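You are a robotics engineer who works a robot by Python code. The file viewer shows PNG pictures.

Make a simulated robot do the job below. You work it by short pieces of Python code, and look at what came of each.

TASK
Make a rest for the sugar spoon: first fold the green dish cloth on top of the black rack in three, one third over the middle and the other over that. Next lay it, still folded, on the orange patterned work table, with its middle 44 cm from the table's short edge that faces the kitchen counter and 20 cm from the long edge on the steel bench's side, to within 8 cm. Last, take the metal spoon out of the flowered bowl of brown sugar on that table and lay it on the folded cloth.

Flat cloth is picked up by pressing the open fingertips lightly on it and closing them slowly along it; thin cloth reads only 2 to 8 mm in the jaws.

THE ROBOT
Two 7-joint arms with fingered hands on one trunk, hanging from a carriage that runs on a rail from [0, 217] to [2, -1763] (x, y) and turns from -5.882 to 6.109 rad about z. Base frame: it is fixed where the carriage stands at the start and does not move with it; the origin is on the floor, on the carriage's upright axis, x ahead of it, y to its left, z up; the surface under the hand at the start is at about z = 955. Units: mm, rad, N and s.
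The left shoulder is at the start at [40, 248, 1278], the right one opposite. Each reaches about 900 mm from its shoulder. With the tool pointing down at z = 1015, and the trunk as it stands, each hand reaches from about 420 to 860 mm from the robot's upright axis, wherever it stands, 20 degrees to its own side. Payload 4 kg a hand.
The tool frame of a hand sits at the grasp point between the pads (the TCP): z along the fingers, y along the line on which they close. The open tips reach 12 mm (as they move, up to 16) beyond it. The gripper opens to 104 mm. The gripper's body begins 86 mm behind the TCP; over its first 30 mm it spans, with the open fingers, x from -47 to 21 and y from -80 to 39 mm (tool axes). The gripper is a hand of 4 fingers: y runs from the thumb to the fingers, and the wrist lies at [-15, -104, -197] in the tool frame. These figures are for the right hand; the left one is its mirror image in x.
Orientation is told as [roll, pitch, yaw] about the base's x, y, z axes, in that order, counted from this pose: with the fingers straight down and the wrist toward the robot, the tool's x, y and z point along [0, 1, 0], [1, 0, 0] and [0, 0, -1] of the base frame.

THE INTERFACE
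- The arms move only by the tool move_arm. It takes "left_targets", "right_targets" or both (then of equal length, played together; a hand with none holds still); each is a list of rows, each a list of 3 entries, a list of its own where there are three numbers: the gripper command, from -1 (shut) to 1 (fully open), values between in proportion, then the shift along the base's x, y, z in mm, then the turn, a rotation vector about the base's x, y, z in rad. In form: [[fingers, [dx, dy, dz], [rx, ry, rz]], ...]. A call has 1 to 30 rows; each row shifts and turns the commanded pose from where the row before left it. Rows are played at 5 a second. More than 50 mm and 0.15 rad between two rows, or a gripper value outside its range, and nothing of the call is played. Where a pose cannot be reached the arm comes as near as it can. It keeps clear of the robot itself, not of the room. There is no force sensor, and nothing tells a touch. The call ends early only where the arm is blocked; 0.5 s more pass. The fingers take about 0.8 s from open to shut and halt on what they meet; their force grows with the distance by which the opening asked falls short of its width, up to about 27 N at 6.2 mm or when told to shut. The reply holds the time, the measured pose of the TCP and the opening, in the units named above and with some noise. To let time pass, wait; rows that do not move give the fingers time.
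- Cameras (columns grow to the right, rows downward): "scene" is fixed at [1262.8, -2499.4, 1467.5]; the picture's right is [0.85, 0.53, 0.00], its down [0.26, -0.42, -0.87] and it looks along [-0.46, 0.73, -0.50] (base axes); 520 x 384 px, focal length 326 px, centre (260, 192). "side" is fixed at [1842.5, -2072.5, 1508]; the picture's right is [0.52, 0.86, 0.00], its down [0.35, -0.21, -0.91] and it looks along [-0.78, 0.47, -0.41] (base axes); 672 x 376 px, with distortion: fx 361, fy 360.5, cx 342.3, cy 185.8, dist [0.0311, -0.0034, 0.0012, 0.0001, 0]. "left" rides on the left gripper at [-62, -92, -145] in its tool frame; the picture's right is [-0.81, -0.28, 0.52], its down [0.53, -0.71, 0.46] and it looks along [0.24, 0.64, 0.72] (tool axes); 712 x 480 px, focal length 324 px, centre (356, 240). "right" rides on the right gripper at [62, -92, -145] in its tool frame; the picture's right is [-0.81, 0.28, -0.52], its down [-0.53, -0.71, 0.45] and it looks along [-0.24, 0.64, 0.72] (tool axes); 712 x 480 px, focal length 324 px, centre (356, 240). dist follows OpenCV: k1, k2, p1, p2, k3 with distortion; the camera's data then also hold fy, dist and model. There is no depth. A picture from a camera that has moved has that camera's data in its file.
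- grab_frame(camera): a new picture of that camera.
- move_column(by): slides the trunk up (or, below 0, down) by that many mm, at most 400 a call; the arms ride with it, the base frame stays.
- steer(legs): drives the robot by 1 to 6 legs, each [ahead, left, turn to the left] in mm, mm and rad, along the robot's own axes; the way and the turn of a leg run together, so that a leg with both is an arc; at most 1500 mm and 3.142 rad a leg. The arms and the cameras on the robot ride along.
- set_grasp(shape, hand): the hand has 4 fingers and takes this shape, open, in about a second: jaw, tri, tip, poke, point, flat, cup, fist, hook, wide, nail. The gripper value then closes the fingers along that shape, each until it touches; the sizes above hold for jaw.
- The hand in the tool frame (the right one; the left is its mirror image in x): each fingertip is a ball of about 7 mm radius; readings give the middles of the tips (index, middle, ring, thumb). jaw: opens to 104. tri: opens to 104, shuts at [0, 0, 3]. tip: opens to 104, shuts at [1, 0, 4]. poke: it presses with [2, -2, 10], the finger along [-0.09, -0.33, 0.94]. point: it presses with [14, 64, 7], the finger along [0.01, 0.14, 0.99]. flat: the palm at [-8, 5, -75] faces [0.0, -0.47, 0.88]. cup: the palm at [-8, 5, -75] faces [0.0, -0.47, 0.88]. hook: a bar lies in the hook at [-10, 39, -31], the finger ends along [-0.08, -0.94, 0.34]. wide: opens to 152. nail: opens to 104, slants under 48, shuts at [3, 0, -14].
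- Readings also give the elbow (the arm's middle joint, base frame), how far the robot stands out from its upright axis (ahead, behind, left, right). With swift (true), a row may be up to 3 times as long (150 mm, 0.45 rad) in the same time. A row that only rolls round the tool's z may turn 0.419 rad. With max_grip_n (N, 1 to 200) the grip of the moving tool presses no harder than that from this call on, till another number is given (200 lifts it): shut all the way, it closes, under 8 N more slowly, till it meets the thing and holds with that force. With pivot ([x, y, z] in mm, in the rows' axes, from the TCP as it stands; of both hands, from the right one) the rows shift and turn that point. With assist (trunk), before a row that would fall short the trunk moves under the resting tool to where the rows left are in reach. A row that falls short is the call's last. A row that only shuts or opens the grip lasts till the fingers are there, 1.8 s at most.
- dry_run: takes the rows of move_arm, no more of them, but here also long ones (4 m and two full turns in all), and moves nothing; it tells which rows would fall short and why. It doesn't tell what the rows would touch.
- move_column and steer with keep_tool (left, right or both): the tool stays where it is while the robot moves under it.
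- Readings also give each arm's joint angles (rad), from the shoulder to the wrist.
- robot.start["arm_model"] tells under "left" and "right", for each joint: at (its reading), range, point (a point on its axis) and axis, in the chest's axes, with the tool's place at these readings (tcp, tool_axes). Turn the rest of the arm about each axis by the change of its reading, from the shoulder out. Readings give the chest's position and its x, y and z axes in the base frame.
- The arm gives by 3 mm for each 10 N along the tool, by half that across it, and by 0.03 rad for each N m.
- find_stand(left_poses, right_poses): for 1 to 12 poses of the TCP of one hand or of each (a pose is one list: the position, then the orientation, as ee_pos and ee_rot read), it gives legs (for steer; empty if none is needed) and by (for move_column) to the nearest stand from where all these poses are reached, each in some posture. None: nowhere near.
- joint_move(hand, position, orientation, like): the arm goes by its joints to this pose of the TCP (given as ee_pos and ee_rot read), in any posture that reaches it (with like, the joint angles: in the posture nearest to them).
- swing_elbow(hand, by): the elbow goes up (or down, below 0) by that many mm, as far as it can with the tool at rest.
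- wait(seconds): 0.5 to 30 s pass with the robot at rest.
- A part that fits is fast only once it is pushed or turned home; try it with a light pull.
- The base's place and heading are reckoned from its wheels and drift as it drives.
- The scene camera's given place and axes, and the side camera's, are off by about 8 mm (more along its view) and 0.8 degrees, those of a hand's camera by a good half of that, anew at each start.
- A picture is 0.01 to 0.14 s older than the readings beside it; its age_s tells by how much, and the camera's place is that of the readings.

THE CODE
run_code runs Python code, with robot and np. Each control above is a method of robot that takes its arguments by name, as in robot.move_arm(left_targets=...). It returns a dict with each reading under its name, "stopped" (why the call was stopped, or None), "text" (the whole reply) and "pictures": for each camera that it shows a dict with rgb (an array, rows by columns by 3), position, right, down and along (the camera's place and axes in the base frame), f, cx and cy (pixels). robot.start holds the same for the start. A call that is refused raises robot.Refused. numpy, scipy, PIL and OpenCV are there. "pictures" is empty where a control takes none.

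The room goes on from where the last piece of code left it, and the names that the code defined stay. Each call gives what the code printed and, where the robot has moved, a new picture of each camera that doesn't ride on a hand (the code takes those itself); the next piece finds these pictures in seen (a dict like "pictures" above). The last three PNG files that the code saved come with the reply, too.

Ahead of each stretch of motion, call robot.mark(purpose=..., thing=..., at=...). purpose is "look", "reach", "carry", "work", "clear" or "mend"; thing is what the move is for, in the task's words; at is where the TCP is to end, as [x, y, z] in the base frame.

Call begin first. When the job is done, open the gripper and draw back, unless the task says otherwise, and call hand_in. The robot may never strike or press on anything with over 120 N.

Request:
begin()

```text
The code runs in /workdir/runs/start0.
t: 0.0
left_ee_pos: [531.0, 212.6, 1138.9]
left_ee_rot: [0.001, -0.002, 0.0]
left_gripper_width: 103.8
left_shape: jaw
left_fingertips: [[-5.7, 58.4, 3.1], [10.9, 59.4, 4.4], [27.6, 60.0, 0.0], [-0.7, -59.1, 2.0]]
left_joint angles: [0.665, 0.342, -0.243, 2.094, 0.374, -2.002, 0.412]
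left_elbow: [253.9, 349.5, 1053.0]
right_ee_pos: [533.4, -158.0, 1232.4]
right_ee_rot: [0.0, 0.001, 0.0]
right_gripper_width: 103.4
right_shape: jaw
right_fingertips: [[6.1, 57.7, 2.2], [-10.8, 58.9, 4.0], [-28.0, 59.2, 0.5], [0.5, -58.2, 2.3]]
right_joint angles: [1.145, 0.524, -0.616, 1.974, 0.778, -2.011, 0.812]
right_elbow: [313.2, -393.5, 1179.6]
trunk travel left (down, up): [-400.0, 363.0]
robot x, y, heading: [-1.9, 0.1, -0.0]
stands out: [610.0, 94.0, 419.0, 474.0]
chest position: [0.4, -0.7, 1277.1]
chest axes: [[1.0, 0.0, 0.0], [0.0, 1.0, 0.0], [0.0, 0.0, 1.0]]
at 0 s; pictures: scene, side
```

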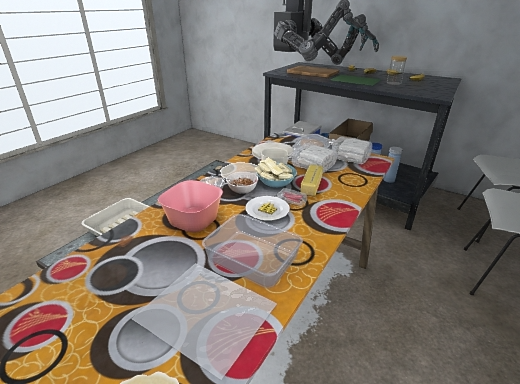

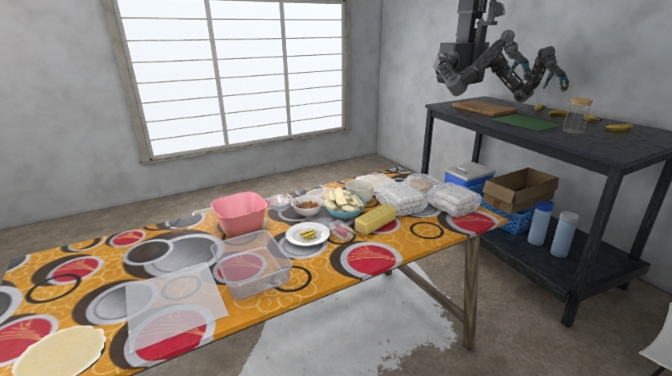

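```python
from PIL import Image
import pickle
print(robot.start.keys())
print(robot.start['text'])
print(robot.start['arm_model'])
P={}
for c in ['scene','side','left','right']:
    r=robot.grab_frame(camera=c)
    P[c]=r['pictures'][c]
    print(c,{k:v for k,v in P[c].items() if k!='rgb'})
def save(p,name,box=None,s=2):
    im=Image.fromarray(p['rgb'] if isinstance(p,dict) else p)
    if box: im=im.crop(box)
    im=im.resize((int(im.width*s),int(im.height*s)),Image.BICUBIC)
    im.save(name)
save(P['left'],'l.png',s=1.5);save(P['right'],'r.png',s=1.5)
save(P['side'],'side.png',s=2.3)
```

```text
dict_keys(['stopped', 'text', 't', 'left_ee_pos', 'left_ee_rot', 'left_gripper_width', 'left_shape', 'left_fingertips', 'left_joint angles', 'left_elbow', 'right_ee_pos', 'right_ee_rot', 'right_gripper_width', 'right_shape', 'right_fingertips', 'right_joint angles', 'right_elbow', 'trunk travel left (down, up)', 'robot x, y, heading', 'stands out', 'chest position', 'chest axes', 'pictures', 'arm_model'])
t: 0.0
left_ee_pos: [531.0, 212.6, 1138.9]
left_ee_rot: [0.001, -0.002, 0.0]
left_gripper_width: 103.8
left_shape: jaw
left_fingertips: [[-5.7, 58.4, 3.1], [10.9, 59.4, 4.4], [27.6, 60.0, 0.0], [-0.7, -59.1, 2.0]]
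left_joint angles: [0.665, 0.342, -0.243, 2.094, 0.374, -2.002, 0.412]
left_elbow: [253.9, 349.5, 1053.0]
right_ee_pos: [533.4, -158.0, 1232.4]
right_ee_rot: [0.0, 0.001, 0.0]
right_gripper_width: 103.4
right_shape: jaw
right_fingertips: [[6.1, 57.7, 2.2], [-10.8, 58.9, 4.0], [-28.0, 59.2, 0.5], [0.5, -58.2, 2.3]]
right_joint angles: [1.145, 0.524, -0.616, 1.974, 0.778, -2.011, 0.812]
right_elbow: [313.2, -393.5, 1179.6]
trunk travel left (down, up): [-400.0, 363.0]
robot x, y, heading: [-1.9, 0.1, -0.0]
stands out: [610.0, 94.0, 419.0, 474.0]
chest position: [0.4, -0.7, 1277.1]
chest axes: [[1.0, 0.0, 0.0], [0.0, 1.0, 0.0], [0.0, 0.0, 1.0]]
{'left': {'at': [0.6648, 0.34278, -0.24243, 2.09509, 0.37263, -2.00154, 0.41207], 'range': [[-1.15192, 2.96706], [-0.40143, 2.56563], [-2.56563, 2.56563], [0.03491, 2.51327], [-2.86234, 2.86234], [-2.00713, 2.00713], [-3.00197, 3.00197]], 'point': [[40.0, 176.5, 0.0], [40.0, 248.3, 0.0], [96.6, 281.0, -72.1], [253.6, 350.4, -224.0], [328.1, 314.9, -141.6], [427.0, 227.9, 57.8], [460.1, 227.9, 13.9]], 'axis': [[0.0, -1.0, 0.0], [0.787, 0.0, 0.617], [-0.581, -0.3362, 0.7412], [0.0124, -0.9143, -0.4049], [-0.4136, 0.364, -0.8345], [-0.3199, -0.9163, -0.2411], [-0.6019, 0.0, 0.7986]], 'slides': [False, False, False, False, False, False, False], 'tcp': [531.4, 212.9, -139.4], 'tool_axes': [[0.0, 1.0, 0.0], [1.0, 0.0, 0.0001], [0.0001, 0.0, -1.0]]}, 'right': {'at': [1.14511, 0.52395, -0.61575, 1.97432, 0.77772, -2.0101, 0.81123], 'range': [[-1.15192, 2.96706], [-0.40143, 2.56563], [-2.56563, 2.56563], [0.03491, 2.51327], [-2.86234, 2.86234], [-2.00713, 2.00713], [-3.00197, 3.00197]], 'point': [[40.0, -176.5, 0.0], [40.0, -248.3, 0.0], [116.8, -297.0, -34.8], [314.3, -395.2, -96.8], [371.2, -329.5, -19.0], [429.1, -172.6, 151.8], [462.2, -172.6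, 107.8]], 'axis': [[0.0, -1.0, 0.0], [-0.4129, 0.0, -0.9108], [0.7886, -0.5003, -0.3575], [-0.1335, -0.7068, 0.6947], [0.2425, 0.6564, 0.7144], [0.5791, -0.6887, 0.4362], [0.6014, -0.0004, -0.799]], 'slides': [False, False, False, False, False, False, False], 'tcp': [533.5, -157.7, -45.5], 'tool_axes': [[0.0004, 1.0, -0.0002], [1.0, -0.0004, -0.0006], [-0.0006, -0.0002, -1.0]]}}
scene {'position': array([ 1262.8, -2499.4,  1467.5]), 'right': array([0.8462, 0.5329, 0.    ]), 'down': array([ 0.2649, -0.4207, -0.8677]), 'along': array([-0.4624,  0.7342, -0.4971]), 'f': 326.2, 'cx': 260.0, 'cy': 192.0, 'age_s': 0.086}
side {'position': array([ 1842.5, -2072.5,  1508. ]), 'right': array([0.5152, 0.8571, 0.    ]), 'down': array([ 0.3508, -0.2109, -0.9124]), 'along': array([-0.782 ,  0.47  , -0.4093]), 'f': 361.0, 'cx': 342.3, 'cy': 185.8, 'fy': 360.5, 'dist': array([ 0.0311, -0.0034,  0.0012,  0.0001,  0.    ]), 'model': 'radial', 'age_s': 0.102}
left {'position': array([ 439.8,  151.4, 1283.6]), 'right': array([-0.2736, -0.8105, -0.5179]), 'down': array([-0.7131,  0.5323, -0.4562]), 'along': array([ 0.6455,  0.2445, -0.7235]), 'f': 323.8, 'cx': 356.0, 'cy': 240.0, 'age_s': 0.034}
right {'position': array([ 441.5,  -94.6, 1377.5]), 'right': array([ 0.2739, -0.8104,  0.5179]), 'down': array([-0.7137, -0.5322, -0.4554]), 'along': array([ 0.6446, -0.2449, -0.7242]), 'f': 323.8, 'cx': 356.0, 'cy': 240.0, 'age_s': 0.03}
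at 0 s; pictures: l.png, r.png, side.png
```

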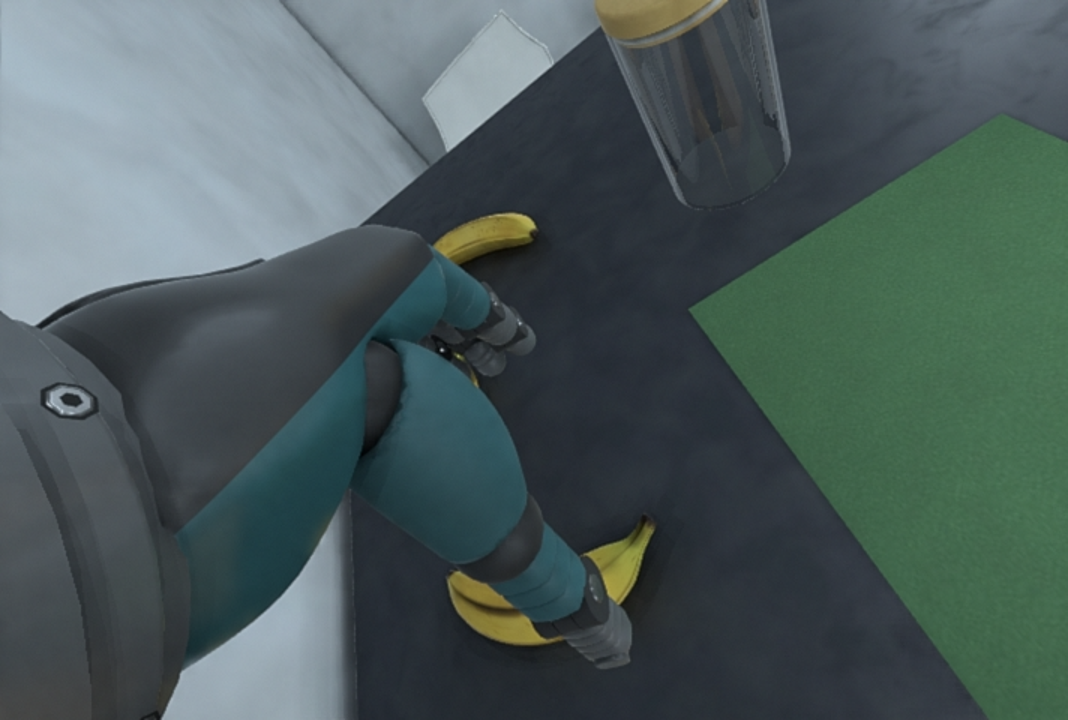

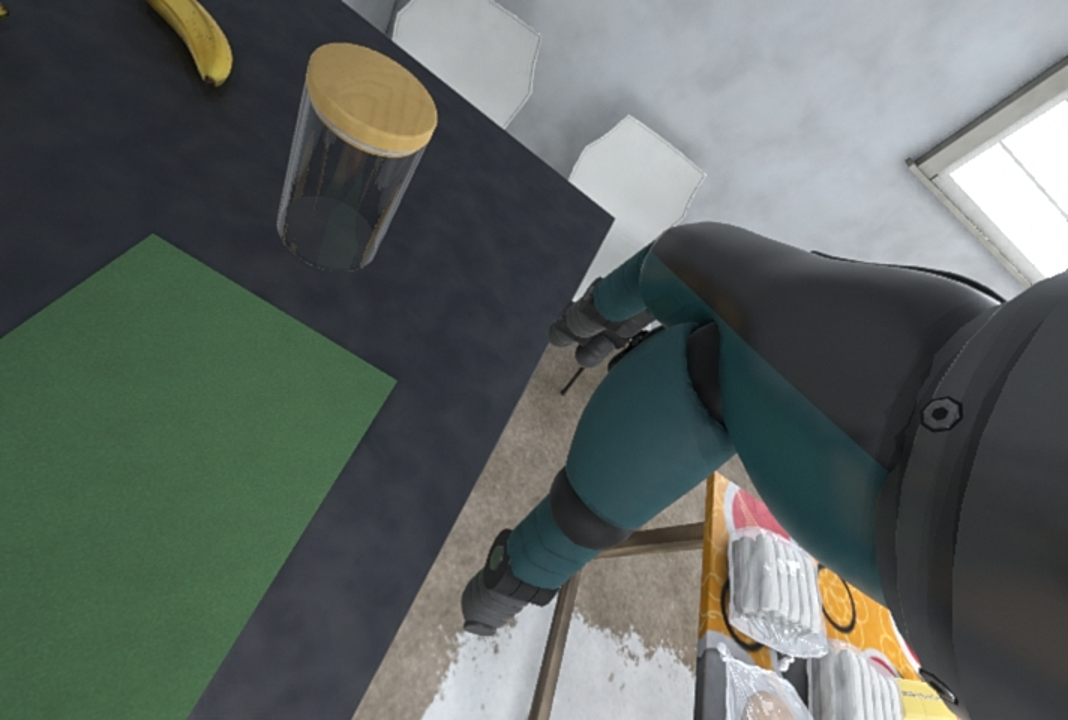

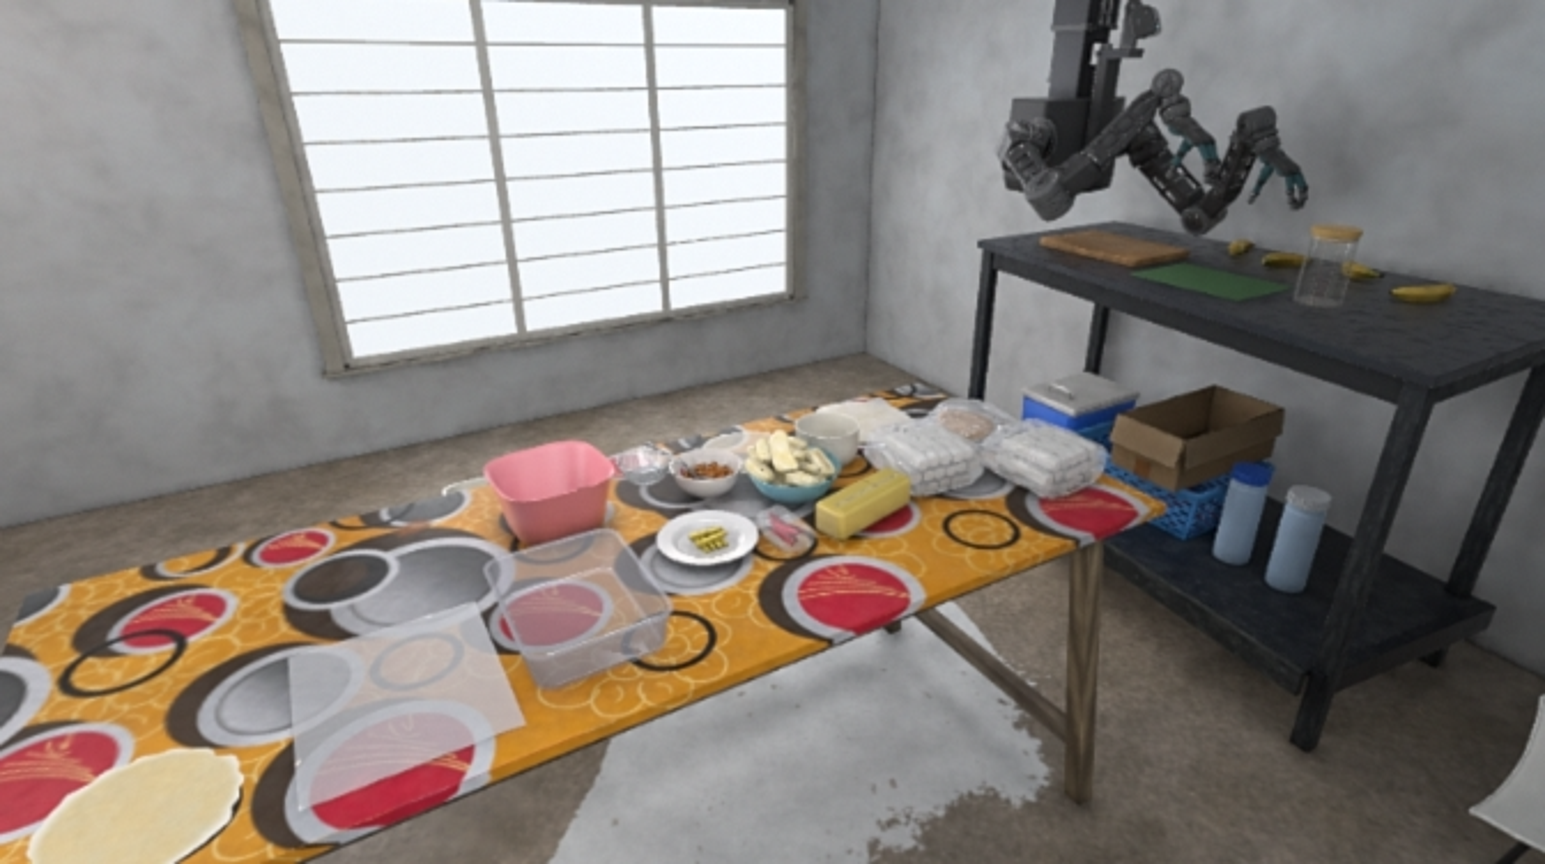

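```python
import cv2
def ray(p,u,v):
    if 'dist' in p:
        K=np.array([[p['f'],0,p['cx']],[0,p.get('fy',p['f']),p['cy']],[0,0,1]])
        x,y=cv2.undistortPoints(np.array([[[u,v]]],float),K,np.array(p['dist'],float))[0,0]
    else:
        x,y=(u-p['cx'])/p['f'],(v-p['cy'])/p['f']
    d=np.array(p['along'])+x*np.array(p['right'])+y*np.array(p['down'])
    return np.array(p['position'],float),d/np.linalg.norm(d)
def onz(p,u,v,z):
    o,d=ray(p,u,v); return o+d*(z-o[2])/d[2]
def proj(p,X):
    X=np.array(X,float)-p['position']
    x=X@p['right']/(X@p['along']); y=X@p['down']/(X@p['along'])
    if 'dist' in p:
        k1,k2,p1,p2,k3=p['dist']; r2=x*x+y*y; s=1+k1*r2+k2*r2**2+k3*r2**3
        x,y=x*s+2*p1*x*y+p2*(r2+2*x*x), y*s+p1*(r2+2*y*y)+2*p2*x*y
    return np.array([p['cx']+p['f']*x,p['cy']+p.get('fy',p['f'])*y])
def tri(obs):
    A=np.zeros((3,3));b=np.zeros(3);rs=[]
    for p,u,v in obs:
        o,d=ray(p,u,v);M=np.eye(3)-np.outer(d,d);A+=M;b+=M@o;rs.append((o,d,M))
    X=np.linalg.solve(A,b)
    return X,[round(float(np.linalg.norm(M@(X-o))),1) for o,d,M in rs]
np.set_printoptions(precision=1,suppress=True)
L,R=P['left'],P['right']
print(tri([(L,690/1.5,310/1.5),(R,153/1.5,234/1.5)]))
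print(tri([(L,1003/1.5,114/1.5),(R,397/1.5,380/1.5)]))
for z in (955,):
  print(onz(L,690/1.5,310/1.5,z),onz(R,153/1.5,234/1.5,z))
  print(onz(L,1003/1.5,114/1.5,z),onz(R,397/1.5,380/1.5,z))
  print(onz(L,988/1.5,719/1.5,z),onz(R,188/1.5,719/1.5,z))
save(P['scene'],'scene.png',s=3)
save(P['scene'],'scene2.png',box=(250,40,470,120),s=7)
save(P['side'],'side2.png',box=(420,80,672,180),s=6)
```

```text
(array([693.2, 124.4, 953.5]), [5.1, 5.1])
(array([ 688.2, -113.2,  960. ]), [5.1, 5.1])
[685.8 123.9 955. ] [698.1 126.1 955. ]
[ 685.6 -116.   955. ] [ 697.2 -112.8  955. ]
[410.6 125.9 955. ] [ 418.4 -112.6  955. ]
at 0 s; pictures: scene.png, scene2.png, side2.png
```

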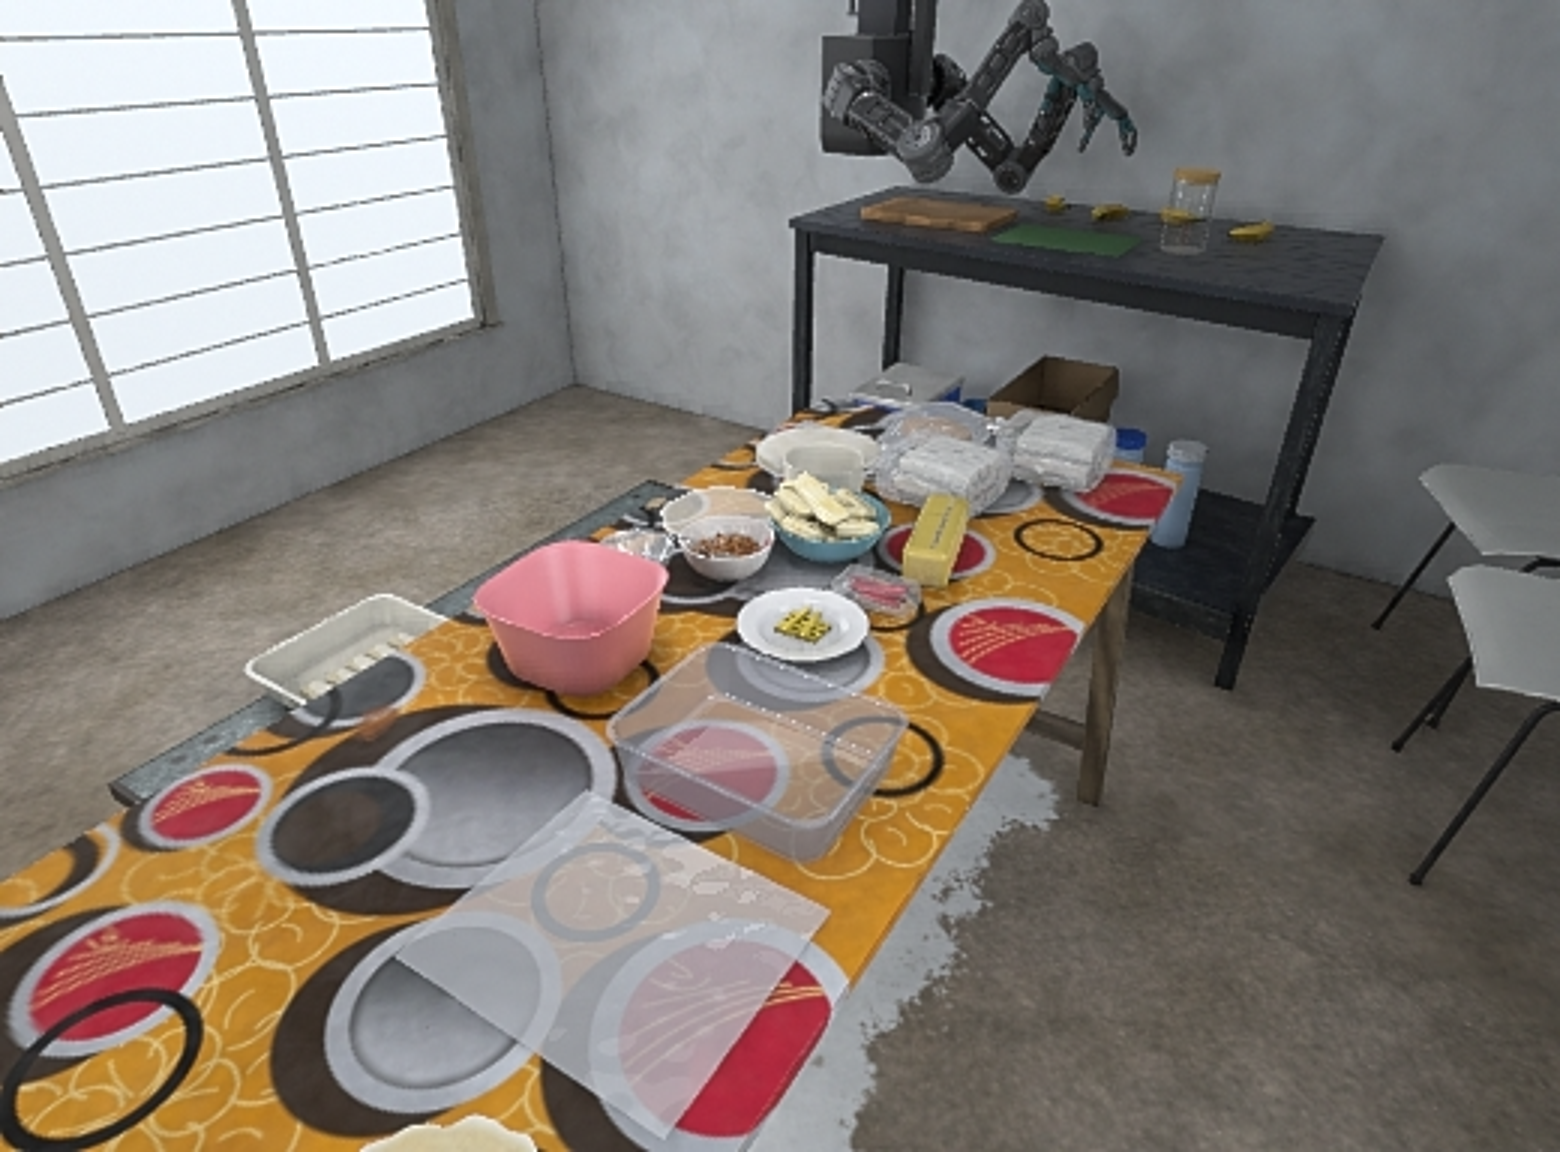

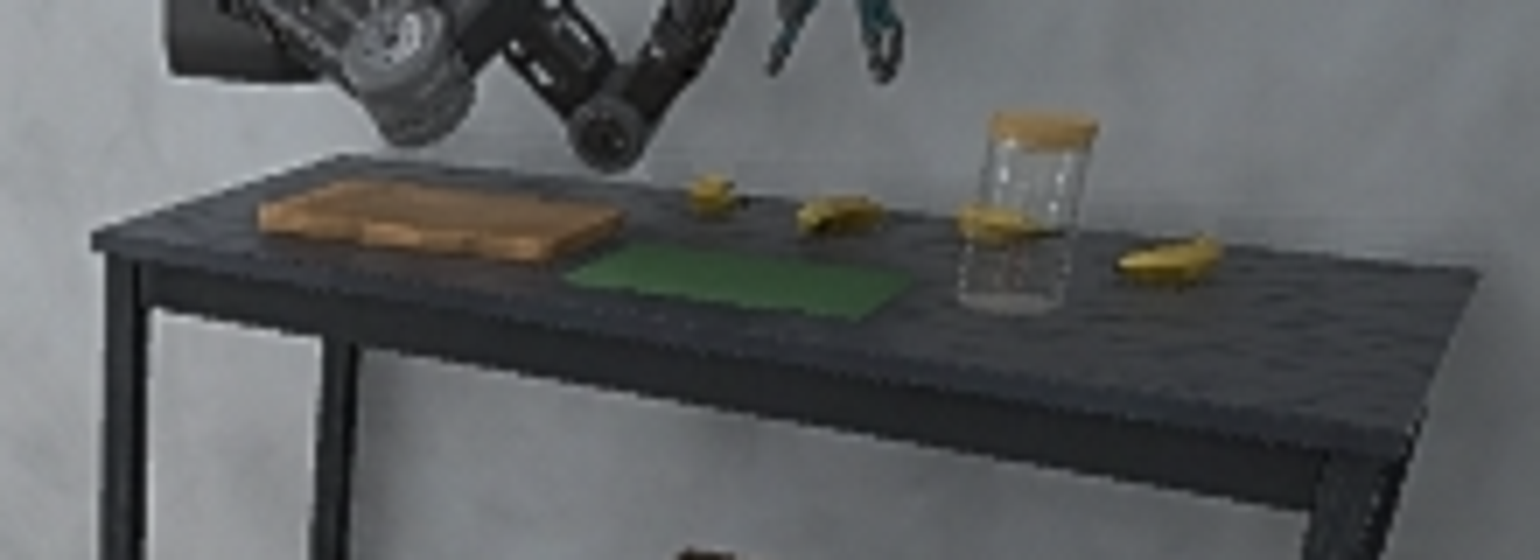

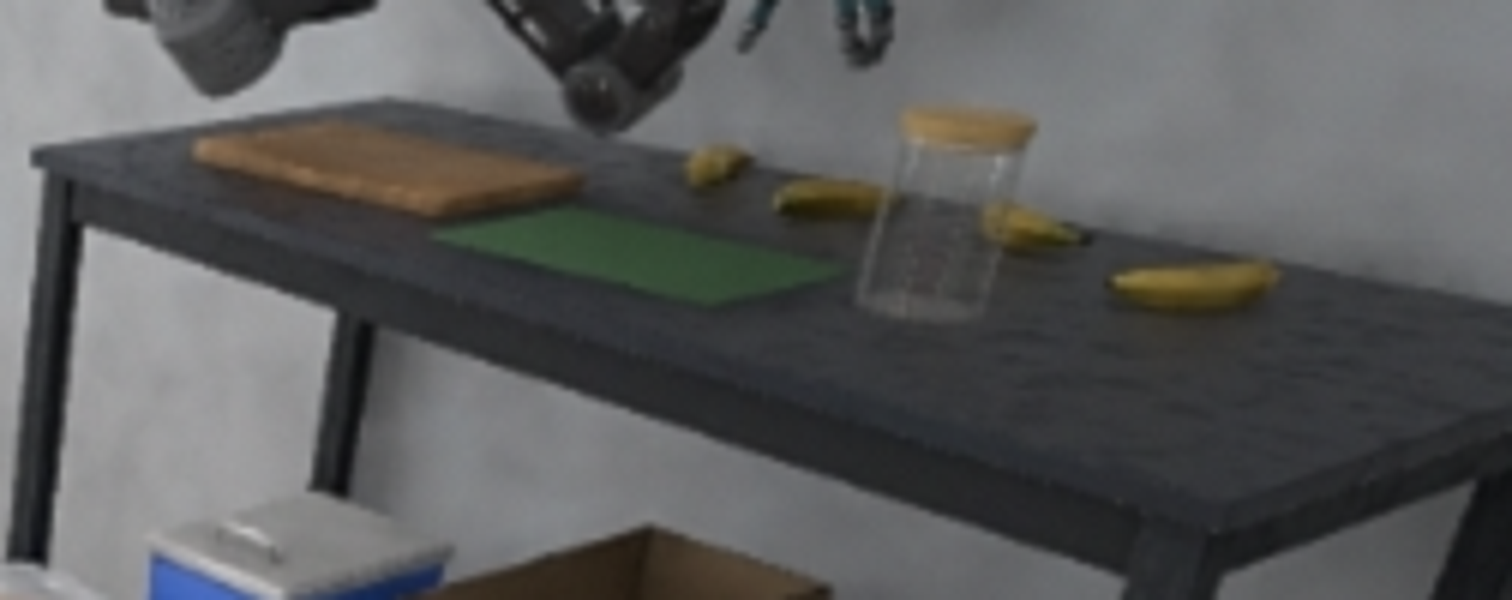

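```python
S,D=P['scene'],P['side']
sc=lambda u,v:(S,250+u/7-0.5,40+v/7-0.5)
sd=lambda u,v:(D,420+u/6-0.5,80+v/6-0.5)
pts={'cl_nr':(sc(558,281),sd(428,236)),'cl_fr':(sc(855,322),sd(712,306)),'cl_fl':(sc(920,270),sd(857,268)),'cl_nl':(sc(632,243),sd(568,204)),
'rack_nr':(sc(92,236),sd(32,152)),'rack_fr':(sc(1408,446),sd(1220,510)),'rack_nl':(sc(342,155),sd(388,98)),
'jar_top':(sc(1044,122),sd(968,117)),'jar_bot':(sc(1010,302),sd(922,303)),'board_fr':(sc(545,243),sd(437,197)),'board_fl':(sc(625,207),sd(582,175))}
for k,(a,b) in pts.items():
    print(k,tri([a,b]),onz(*a,955),onz(*b,955))
s3=lambda u,v:(S,u/3-0.5,v/3-0.5)
d3=lambda u,v:(D,u/2.3-0.5,v/2.3-0.5)
tp={'t_c1':(s3(1180,475),d3(1166,505)),'t_c2':(s3(805,405),d3(920,381)),'sheet1':(s3(830,911),d3(525,724)),'sheet2':(s3(588,790),d3(477,601)),'sheet3':(s3(395,958),d3(289,654)),'sheet4':(s3(667,1138),d3(299,810)),'bowl':(s3(727,545),d3(706,470)),'plate':(s3(803,625),d3(708,538))}
for k,(a,b) in tp.items():
    print(k,tri([a,b]))
save(S,'scene2.png',box=(180,125,340,225),s=9)
save(D,'side2.png',box=(240,160,420,250),s=8)
```

```text
cl_nr (array([341.3, -47.1, 959.4]), [18.2, 18.2]) [295.6  65.8 955. ] [380.2 -96.4 955. ]
cl_fr (array([660.2, -37.8, 952.6]), [15.6, 15.6]) [641.3  26.9 955. ] [ 699.8 -102.2  955. ]
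cl_fl (array([666.2, 185.9, 965. ]), [19.6, 19.6]) [625.7 349.5 955. ] [689.3 147.5 955. ]
cl_nl (array([334.7, 196.1, 962.8]), [17.4, 17.4]) [283.8 335.  955. ] [362.7 157.5 955. ]
rack_nr (array([-224.1,  -92.7,  958.9]), [19.9, 19.9]) [-299.1   23.7  955. ] [-164.1 -148.2  955. ]
rack_fr (array([1188.5, -259.9,  952.6]), [11.4, 11.4]) [1184.3 -220.7  955. ] [1206.5 -304.3  955. ]
rack_nl (array([-232.3,  586.2,  964. ]), [23.0, 23.0]) [-335.1  790.   955. ] [-178.8  521.7  955. ]
jar_top (array([ 781.9,   83.2, 1139.1]), [15.0, 15.0]) [ 472.8 1721.3  955. ] [ 317.3 1033.6  955. ]
jar_bot (array([782.1,  91.7, 964.4]), [14.8, 14.8]) [755.4 219.1 955. ] [794.6  70.6 955. ]
board_fr (array([298.3,  14.9, 985.9]), [17.9, 17.9]) [193.9 278.4 955. ] [263.4  65.2 955. ]
board_fl (array([298.2, 265.1, 985.6]), [21.7, 21.7]) [184.7 578.  955. ] [275.9 303.8 955. ]
t_c1 (array([1006.8, -722.1,  728.4]), [13.5, 13.5])
t_c2 (array([ 141. , -613.5,  671.1]), [5.9, 5.9])
sheet1 (array([  961.7, -1933.9,   730.6]), [7.6, 7.6])
sheet2 (array([  654.1, -1928.3,   728.3]), [7.8, 7.8])
sheet3 (array([  653.4, -2184.3,   729.6]), [3.9, 3.9])
sheet4 (array([  963.3, -2184.9,   730.3]), [5.7, 5.7])
bowl (array([  515. , -1461.3,   779.1]), [10.8, 10.8])
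plate (array([  698.7, -1547.2,   748.2]), [10.3, 10.3])
at 0 s; pictures: scene2.png, side2.png
```

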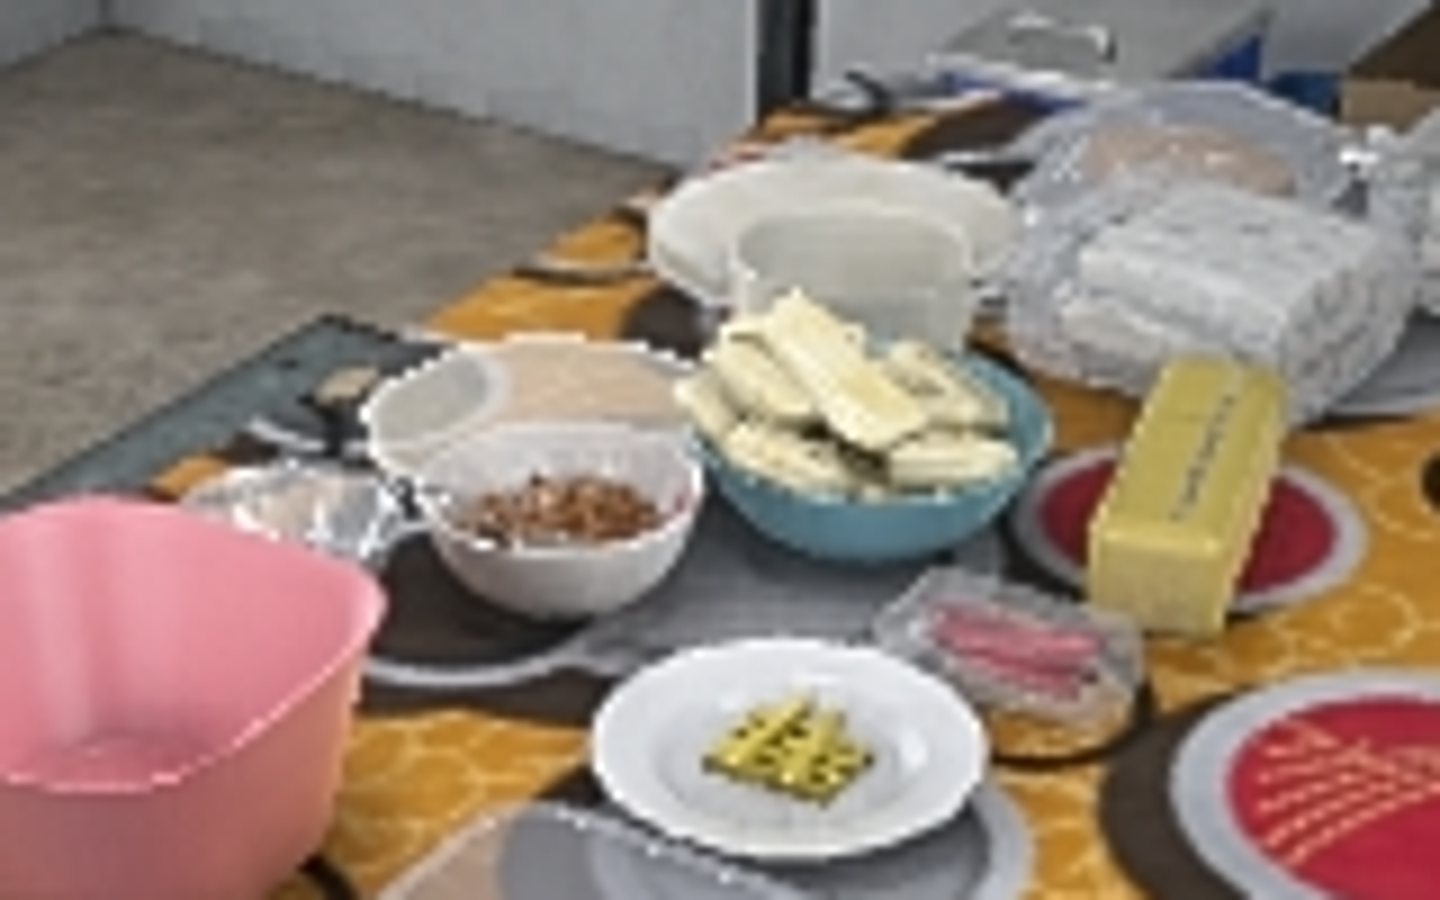

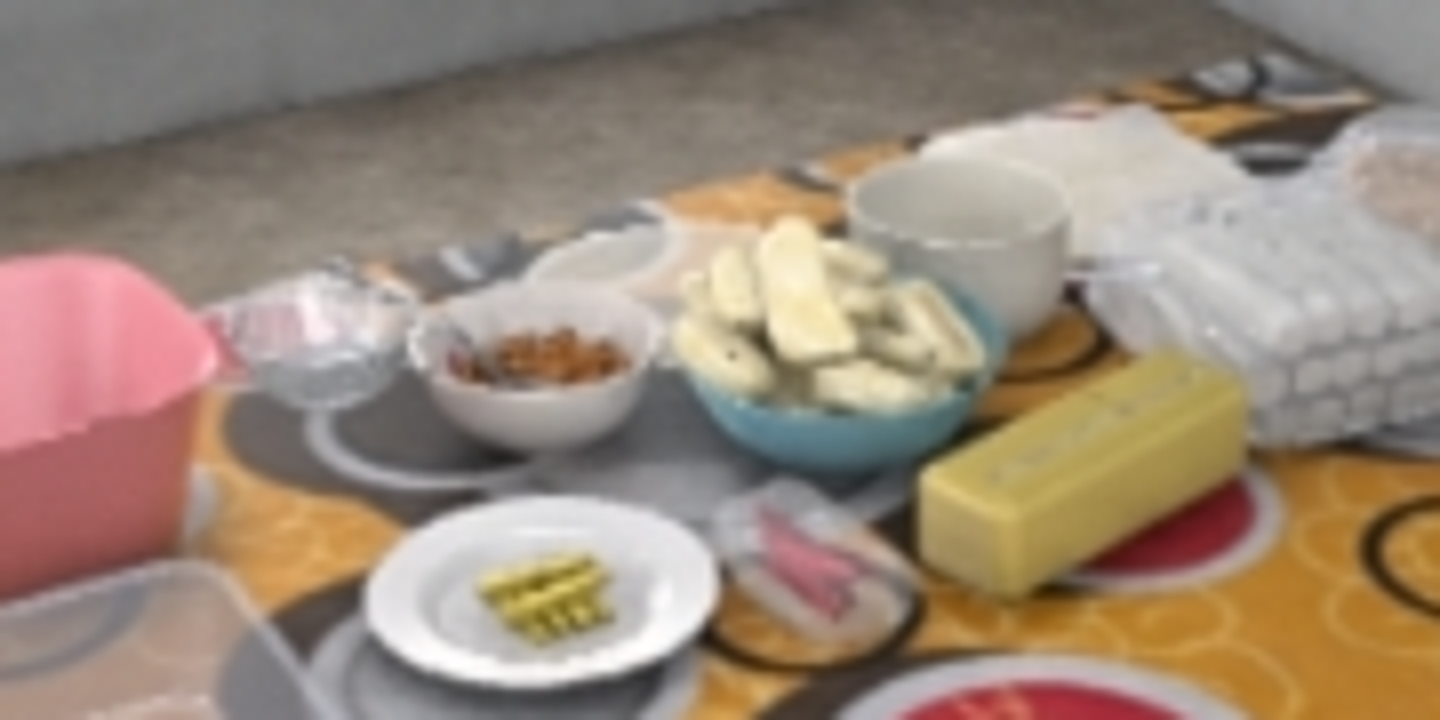

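```python
from scipy.spatial.transform import Rotation as Rot
from scipy.optimize import least_squares
R0=np.array([[0,1,0],[1,0,0],[0,0,-1.]]).T
def rotm(e): return Rot.from_euler('xyz',e).as_matrix()@R0
def eul(M): return Rot.from_matrix(M@R0.T).as_euler('xyz')
# jar from hand cams
print('jar bottom',onz(L,730/1.5,170/1.5,955),onz(R,326/1.5,233/1.5,955))
print('jar lid',tri([(R,372/1.5,95/1.5),(L,655/1.5,-20/1.5)]))
print('rack edge',onz(R,614/1.5,218/1.5,955),onz(R,353/1.5,719/1.5,955))
print('table',onz(R,716/1.5,472/1.5,730),onz(R,697/1.5,719/1.5,730))
for h in [(385,965),(680,965)]:
    print(robot.find_stand(left_poses=[[h[0],105,h[1],0,0,0]],right_poses=[[h[0],-95,h[1],0,0,0]])['text'])
print(robot.find_stand(left_poses=[[385,105,965,0,0,0],[680,105,965,0,0,0],[480,105,1060,0,0,0]],right_poses=[[385,-95,965,0,0,0],[680,-95,965,0,0,0],[480,-95,1060,0,0,0]])['text'])
r=robot.dry_run(left_targets=[[0,[385-531,105-212.6,1020-1139],[0,0,0]],[0,[0,0,-55],[0,0,0]]],right_targets=[[0,[385-533,-95+158,1020-1232],[0,0,0]],[0,[0,0,-55],[0,0,0]]])
print(r)
```

```text
jar bottom [794.6  24.7 955. ] [806.3  28.7 955. ]
jar lid (array([ 811.7,   29.3, 1122. ]), [0.7, 0.7])
rack edge [1192.  -280.7  955. ] [ 446.6 -207.9  955. ]
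table [1035.5 -778.9  730. ] [ 594.1 -759.1  730. ]
legs: []
by: 0.0
legs: []
by: -100.0
legs: []
by: -100.0
{'stopped': None, 'text': 'every row is in reach\nleft fingertips at the last pose, as now bent (base frame): [[443.0, 99.0, 962.0], [444.0, 116.0, 961.0], [445.0, 133.0, 965.0], [326.0, 105.0, 963.0]]\nright fingertips at the last pose, as now bent (base frame): [[443.0, -89.0, 962.0], [444.0, -106.0, 961.0], [444.0, -123.0, 965.0], [326.0, -95.0, 963.0]]', 'every row is in reach': '', 'left fingertips at the last pose, as now bent (base frame)': [[443.0, 99.0, 962.0], [444.0, 116.0, 961.0], [445.0, 133.0, 965.0], [326.0, 105.0, 963.0]], 'right fingertips at the last pose, as now bent (base frame)': [[443.0, -89.0, 962.0], [444.0, -106.0, 961.0], [444.0, -123.0, 965.0], [326.0, -95.0, 963.0]], 'pictures': {}}
at 0 s; pictures: scene, side
```

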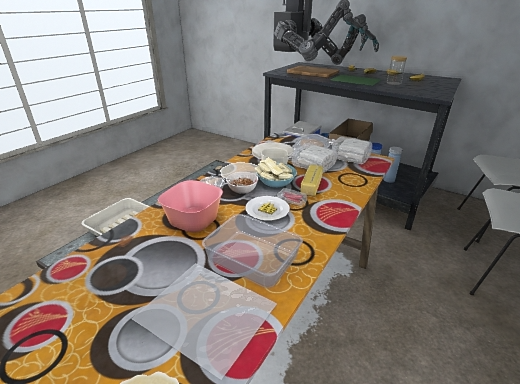

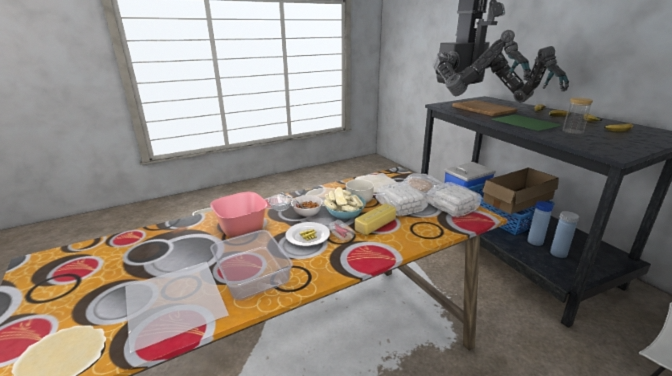

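```python
AM=robot.start['arm_model']
def fk(hand,q):
    m=AM[hand];Rr=np.eye(3);t=np.zeros(3);pts=[]
    for i in range(7):
        p=np.array(m['point'][i]);a=np.array(m['axis'][i]);a=a/np.linalg.norm(a)
        pts.append(Rr@p+t)
        Ri=Rot.from_rotvec(a*(q[i]-m['at'][i])).as_matrix()
        t=Rr@(p-Ri@p)+t;Rr=Rr@Ri
    return Rr@np.array(m['tcp'])+t,Rr@np.array(m['tool_axes']).T,pts
def ik(hand,pos,M,q0,w=0.02):
    m=AM[hand];lo,hi=np.array(m['range']).T
    q0=np.clip(q0,lo+1e-3,hi-1e-3)
    def f(q):
        p,Rr,_=fk(hand,q)
        return np.r_[(p-pos)/100,Rot.from_matrix(Rr@M.T).as_rotvec()*2,w*(q-q0)]
    s=least_squares(f,q0,bounds=(lo,hi))
    p,Rr,pts=fk(hand,s.x)
    return s.x,np.linalg.norm(p-pos),np.linalg.norm(Rot.from_matrix(Rr@M.T).as_rotvec()),pts
np.set_printoptions(precision=2,suppress=True)
for h in (0,100,150):
  for x in (385,530,680):
    q,e,er,pts=ik('left',np.array([x,105,965-1277-h]),R0,np.array(AM['left']['at']))
    print(h,x,q,round(e,1),round(er,3),pts[3]+[0,0,1277+h])
r=robot.dry_run(left_targets=[[0,[385-531,105-212.6,1020-1139],[0,0,0]],[0,[0,0,-55],[0,0,0]],[0,[100,0,100],[0,0,0]],[0,[195,0,-40],[0,0,0]],[0,[0,0,-60],[0,0,0]]],right_targets=[[0,[385-533,-95+158,1020-1232],[0,0,0]],[0,[0,0,-55],[0,0,0]],[0,[100,0,100],[0,0,0]],[0,[195,0,-40],[0,0,0]],[0,[0,0,-60],[0,0,0]]])
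print(r['text'])
```

```text
0 385 [ 0.13  0.42 -0.66  2.42 -0.03 -1.77  0.76] 0.0 0.0 [102.32 362.49 978.16]
0 530 [ 0.39  0.26 -0.55  1.98  0.09 -1.63  0.6 ] 0.0 0.0 [186.3  317.31 994.05]
0 680 [ 0.72  0.11 -0.49  1.37  0.13 -1.39  0.46] 0.0 0.0 [ 275.13  268.71 1052.23]
100 385 [-0.04  0.46 -0.69  2.25 -0.14 -1.46  0.82] 0.0 0.0 [  52.43  375.22 1077.06]
100 530 [ 0.26  0.28 -0.58  1.84  0.01 -1.37  0.63] 0.0 0.0 [ 147.69  320.32 1077.93]
100 680 [ 0.64  0.09 -0.52  1.21  0.08 -1.16  0.49] 0.0 0.0 [ 254.35  262.73 1131.91]
150 385 [-0.09  0.46 -0.7   2.14 -0.19 -1.32  0.85] 0.0 0.0 [  37.54  373.08 1125.92]
150 530 [ 0.22  0.26 -0.59  1.73 -0.03 -1.24  0.65] 0.0 0.0 [ 135.35  316.65 1122.92]
150 680 [ 0.62  0.07 -0.53  1.08  0.05 -1.03  0.5 ] 0.0 0.0 [ 250.02  255.1  1177.86]
every row is in reach
left fingertips at the last pose, as now bent (base frame): [[738.0, 99.0, 962.0], [739.0, 116.0, 961.0], [740.0, 133.0, 965.0], [621.0, 105.0, 963.0]]
right fingertips at the last pose, as now bent (base frame): [[738.0, -89.0, 962.0], [739.0, -106.0, 961.0], [739.0, -123.0, 965.0], [621.0, -95.0, 963.0]]
at 0 s; pictures: scene, side
```

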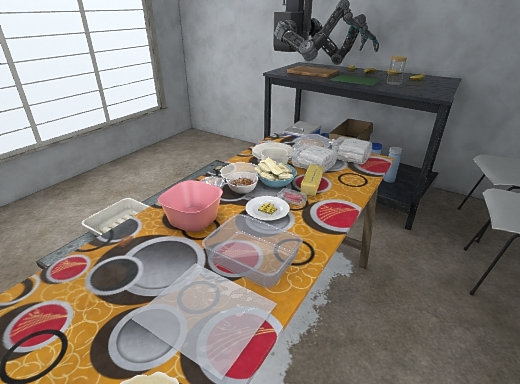

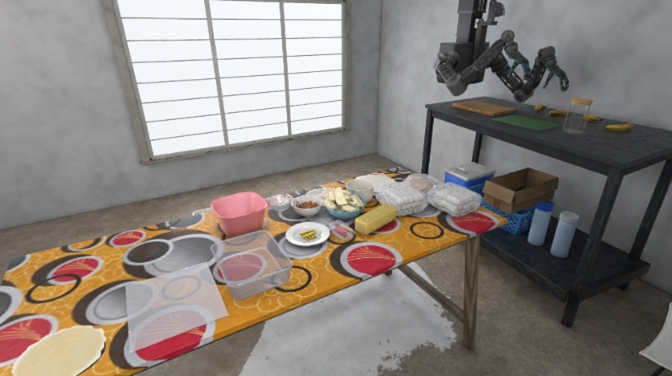

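```python
CMD={};LOG=[];last=None
def sync(r,hands=('left','right')):
    for h in hands:
        g=CMD.get(h,{}).get('g',1.0)
        CMD[h]={'p':np.array(r[h+'_ee_pos'],float),'M':rotm(r[h+'_ee_rot']),'g':g}
def gv(w): return float(np.clip(w/52-1,-1,1))
def show(r,hands=('left','right')):
    print('t',r['t'],'stopped',r['stopped'],'base',r['robot x, y, heading'],'chest',r['chest position'])
    for h in hands:
        print(h,r[h+'_ee_pos'],r[h+'_ee_rot'],'w',r[h+'_gripper_width'],'cmd',CMD[h]['p'],'elbow',r[h+'_elbow'],'\n   tips',r[h+'_fingertips'],'q',r[h+'_joint angles'])
def plan(paths,step=45,rstep=0.13):
    # paths: hand -> list of (pos, rot or None, grip or None[, nrows])
    st={h:dict(CMD[h]) for h in paths};rows={h:[] for h in paths}
    n=len(next(iter(paths.values())))
    for i in range(n):
        seg={};k=1
        for h,pl in paths.items():
            w=pl[i];p=st[h]['p'] if w[0] is None else np.array(w[0],float)
            M=st[h]['M'] if w[1] is None else (rotm(w[1]) if np.ndim(w[1])==1 else np.array(w[1]))
            g=st[h]['g'] if w[2] is None else w[2]
            rv=Rot.from_matrix(M@st[h]['M'].T).as_rotvec()
            k=max(k,int(np.ceil(np.linalg.norm(p-st[h]['p'])/step-1e-6)),int(np.ceil(np.linalg.norm(rv)/rstep-1e-6)),w[3] if len(w)>3 else 1)
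            seg[h]=(p,M,g,rv)
        for h,(p,M,g,rv) in seg.items():
            for j in range(k):
                rows[h].append([float(st[h]['g']+(g-st[h]['g'])*(j+1)/k),[float(v) for v in (p-st[h]['p'])/k],[float(v) for v in rv/k]])
            st[h]={'p':p,'M':M,'g':g}
    return rows,st
def go(dry=False,step=45,rstep=0.13,quiet=False,opts={},**paths):
    global last
    rows,st=plan(paths,step,rstep)
    kw={h+'_targets':rows[h] for h in rows}
    if dry:
        r=robot.dry_run(**kw);print(len(next(iter(rows.values()))),'rows:',r['text']);return r
    r=robot.move_arm(**kw,**opts)
    CMD.update(st);last=r
    if r['stopped']: print('STOPPED',r['text'])
    if not quiet: show(r,tuple(paths))
    return r
def pics(tag,cams=('left','right'),s=1.5):
    out={}
    for c in cams:
        r=robot.grab_frame(camera=c);p=r['pictures'][c];out[c]=p
        save(p,f'{c}.png',s=s)
    PH[tag]=out;return out
PH={'start':P}
robot.mark(purpose='reach',thing='green dish cloth, near edge',at=[395,105,1025])
r=robot.move_column(by=150,keep_tool='both');sync(r);show(r)
go(left=[([395,105,1025],[0,0,0],gv(50))],right=[([395,-95,1025],[0,0,0],gv(50))],dry=True)
r=go(left=[([395,105,1025],[0,0,0],gv(50))],right=[([395,-95,1025],[0,0,0],gv(50))])
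print(r['text'])
p=pics('hover1')
```

```text
t 2.8 stopped None base [-1.9, 0.1, -0.0] chest [-0.0, 0.1, 1427.8]
left [531.4, 213.4, 1136.5] [0.001, -0.002, 0.0] w 103.8 cmd [ 531.4  213.4 1136.5] elbow [161.5, 364.8, 1150.2] 
   tips [[-5.7, 58.4, 3.1], [10.9, 59.4, 4.4], [27.6, 60.0, 0.0], [-0.7, -59.1, 2.0]] q [0.311, 0.393, -0.281, 2.07, 0.26, -1.623, 0.422]
right [533.9, -158.6, 1232.2] [0.0, 0.001, 0.0] w 103.4 cmd [ 533.9 -158.6 1232.2] elbow [255.1, -426.2, 1260.6] 
   tips [[6.1, 57.7, 2.2], [-10.8, 58.9, 4.0], [-28.0, 59.2, 0.5], [0.5, -58.2, 2.3]] q [0.82, 0.648, -0.714, 2.079, 0.606, -1.728, 0.862]
6 rows: every row is in reach
left fingertips at the last pose, as now bent (base frame): [[453.0, 98.0, 1024.0], [454.0, 115.0, 1023.0], [455.0, 132.0, 1027.0], [336.0, 104.0, 1025.0]]
right fingertips at the last pose, as now bent (base frame): [[453.0, -88.0, 1022.0], [454.0, -105.0, 1021.0], [454.0, -122.0, 1025.0], [336.0, -94.0, 1023.0]]
t 4.6 stopped None base [-1.9, 0.1, -0.0] chest [-0.1, 0.1, 1428.1]
left [397.0, 103.7, 1028.3] [0.001, -0.002, 0.0] w 42.6 cmd [ 395.  105. 1025.] elbow [38.4, 338.6, 1115.8] 
   tips [[-5.4, 26.4, 4.6], [10.8, 29.7, 3.1], [27.4, 32.9, -0.3], [-1.1, -22.1, 2.2]] q [-0.08, 0.342, -0.599, 2.248, -0.168, -1.473, 0.677]
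right [394.5, -94.0, 1023.5] [0.0, 0.001, 0.0] w 42.4 cmd [ 395.  -95. 1025.] elbow [150.0, -432.5, 1182.2] 
   tips [[5.7, 27.7, 3.9], [-11.0, 30.4, 3.2], [-26.9, 32.6, -0.5], [0.3, -22.2, 1.7]] q [0.365, 0.677, -1.059, 2.232, 0.052, -1.51, 1.176]
t: 4.6
left_ee_pos: [397.0, 103.7, 1028.3]
left_ee_rot: [0.001, -0.002, 0.0]
left_gripper_width: 42.6
left_shape: jaw
left_fingertips: [[-5.4, 26.4, 4.6], [10.8, 29.7, 3.1], [27.4, 32.9, -0.3], [-1.1, -22.1, 2.2]]
left_joint angles: [-0.08, 0.342, -0.599, 2.248, -0.168, -1.473, 0.677]
left_elbow: [38.4, 338.6, 1115.8]
right_ee_pos: [394.5, -94.0, 1023.5]
right_ee_rot: [0.0, 0.001, 0.0]
right_gripper_width: 42.4
right_shape: jaw
right_fingertips: [[5.7, 27.7, 3.9], [-11.0, 30.4, 3.2], [-26.9, 32.6, -0.5], [0.3, -22.2, 1.7]]
right_joint angles: [0.365, 0.677, -1.059, 2.232, 0.052, -1.51, 1.176]
right_elbow: [150.0, -432.5, 1182.2]
left joints allow a turn about the tool's z of: [4.363, -1.222]
right joints allow a turn about the tool's z of: [0.698, -4.538]
trunk travel left (down, up): [-550.0, 213.0]
robot x, y, heading: [-1.9, 0.1, -0.0]
stands out: [462.0, 94.0, 415.0, 508.0]
chest position: [-0.1, 0.1, 1428.1]
chest axes: [[1.0, 0.0, -0.0001], [0.0, 1.0, 0.0], [0.0001, 0.0, 1.0]]
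at 5 s; pictures: scene, side, left.png, right.png
```

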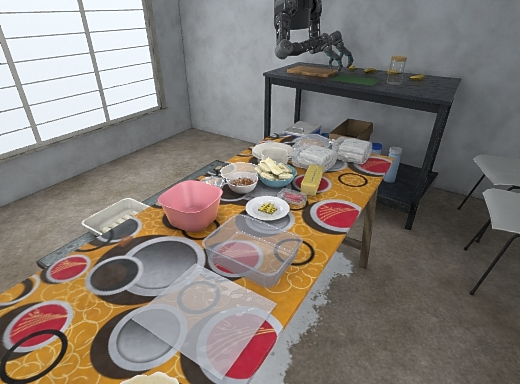

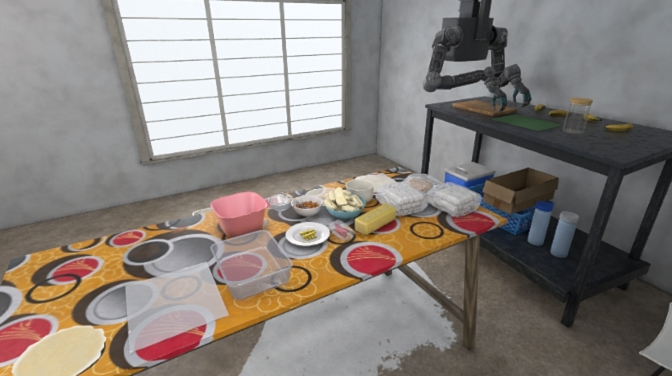

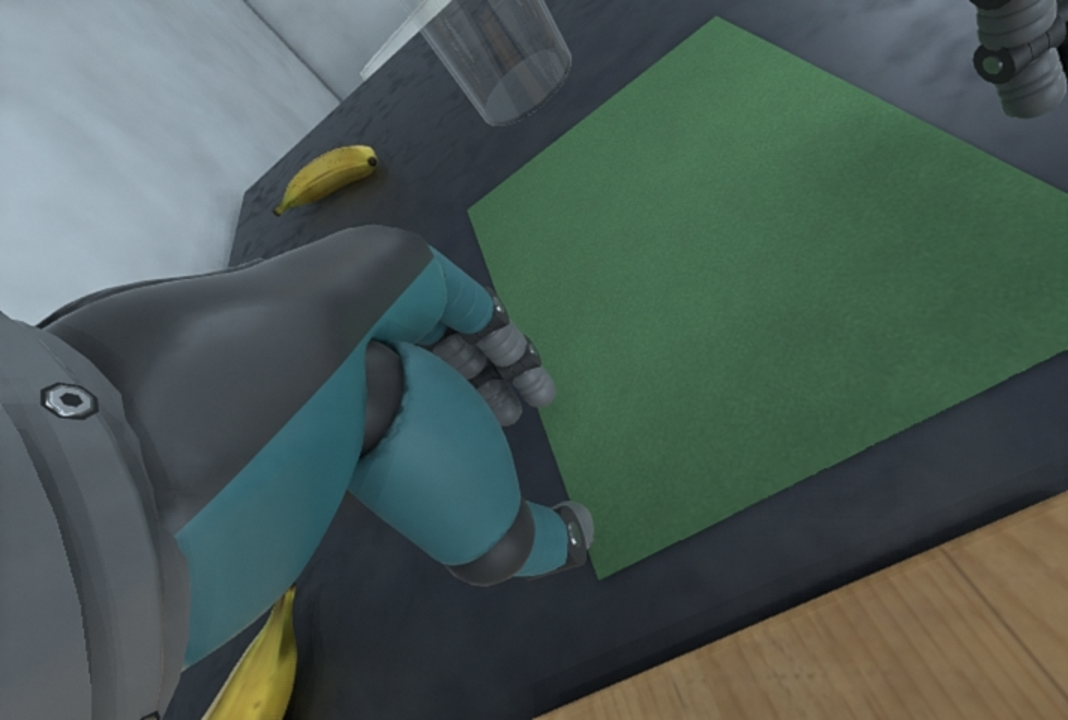

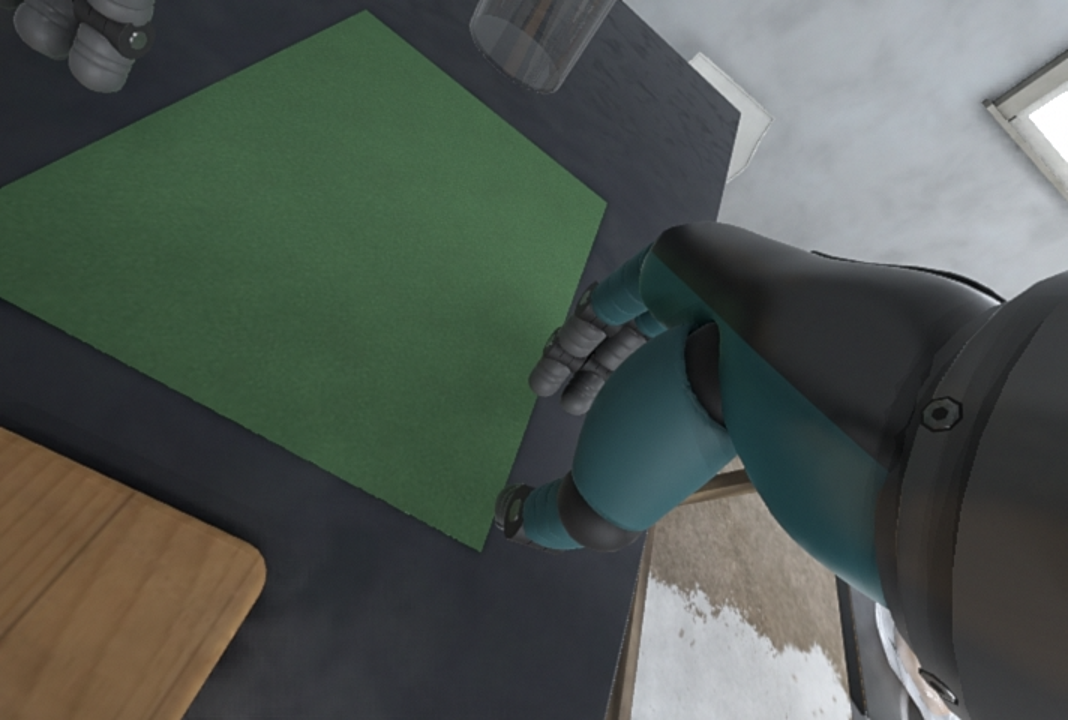

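```python
def green(p):
    a=p['rgb'].astype(float)
    a=cv2.GaussianBlur(a,(0,0),0.8)
    return a[...,1]-np.maximum(a[...,0],a[...,2])
from skimage import measure
```

```text
Traceback (most recent call last):
  File "code7", line 6, in <module>
    from skimage import measure
ModuleNotFoundError: No module named 'skimage'
at 5 s; pictures: none, as the robot has not moved
```

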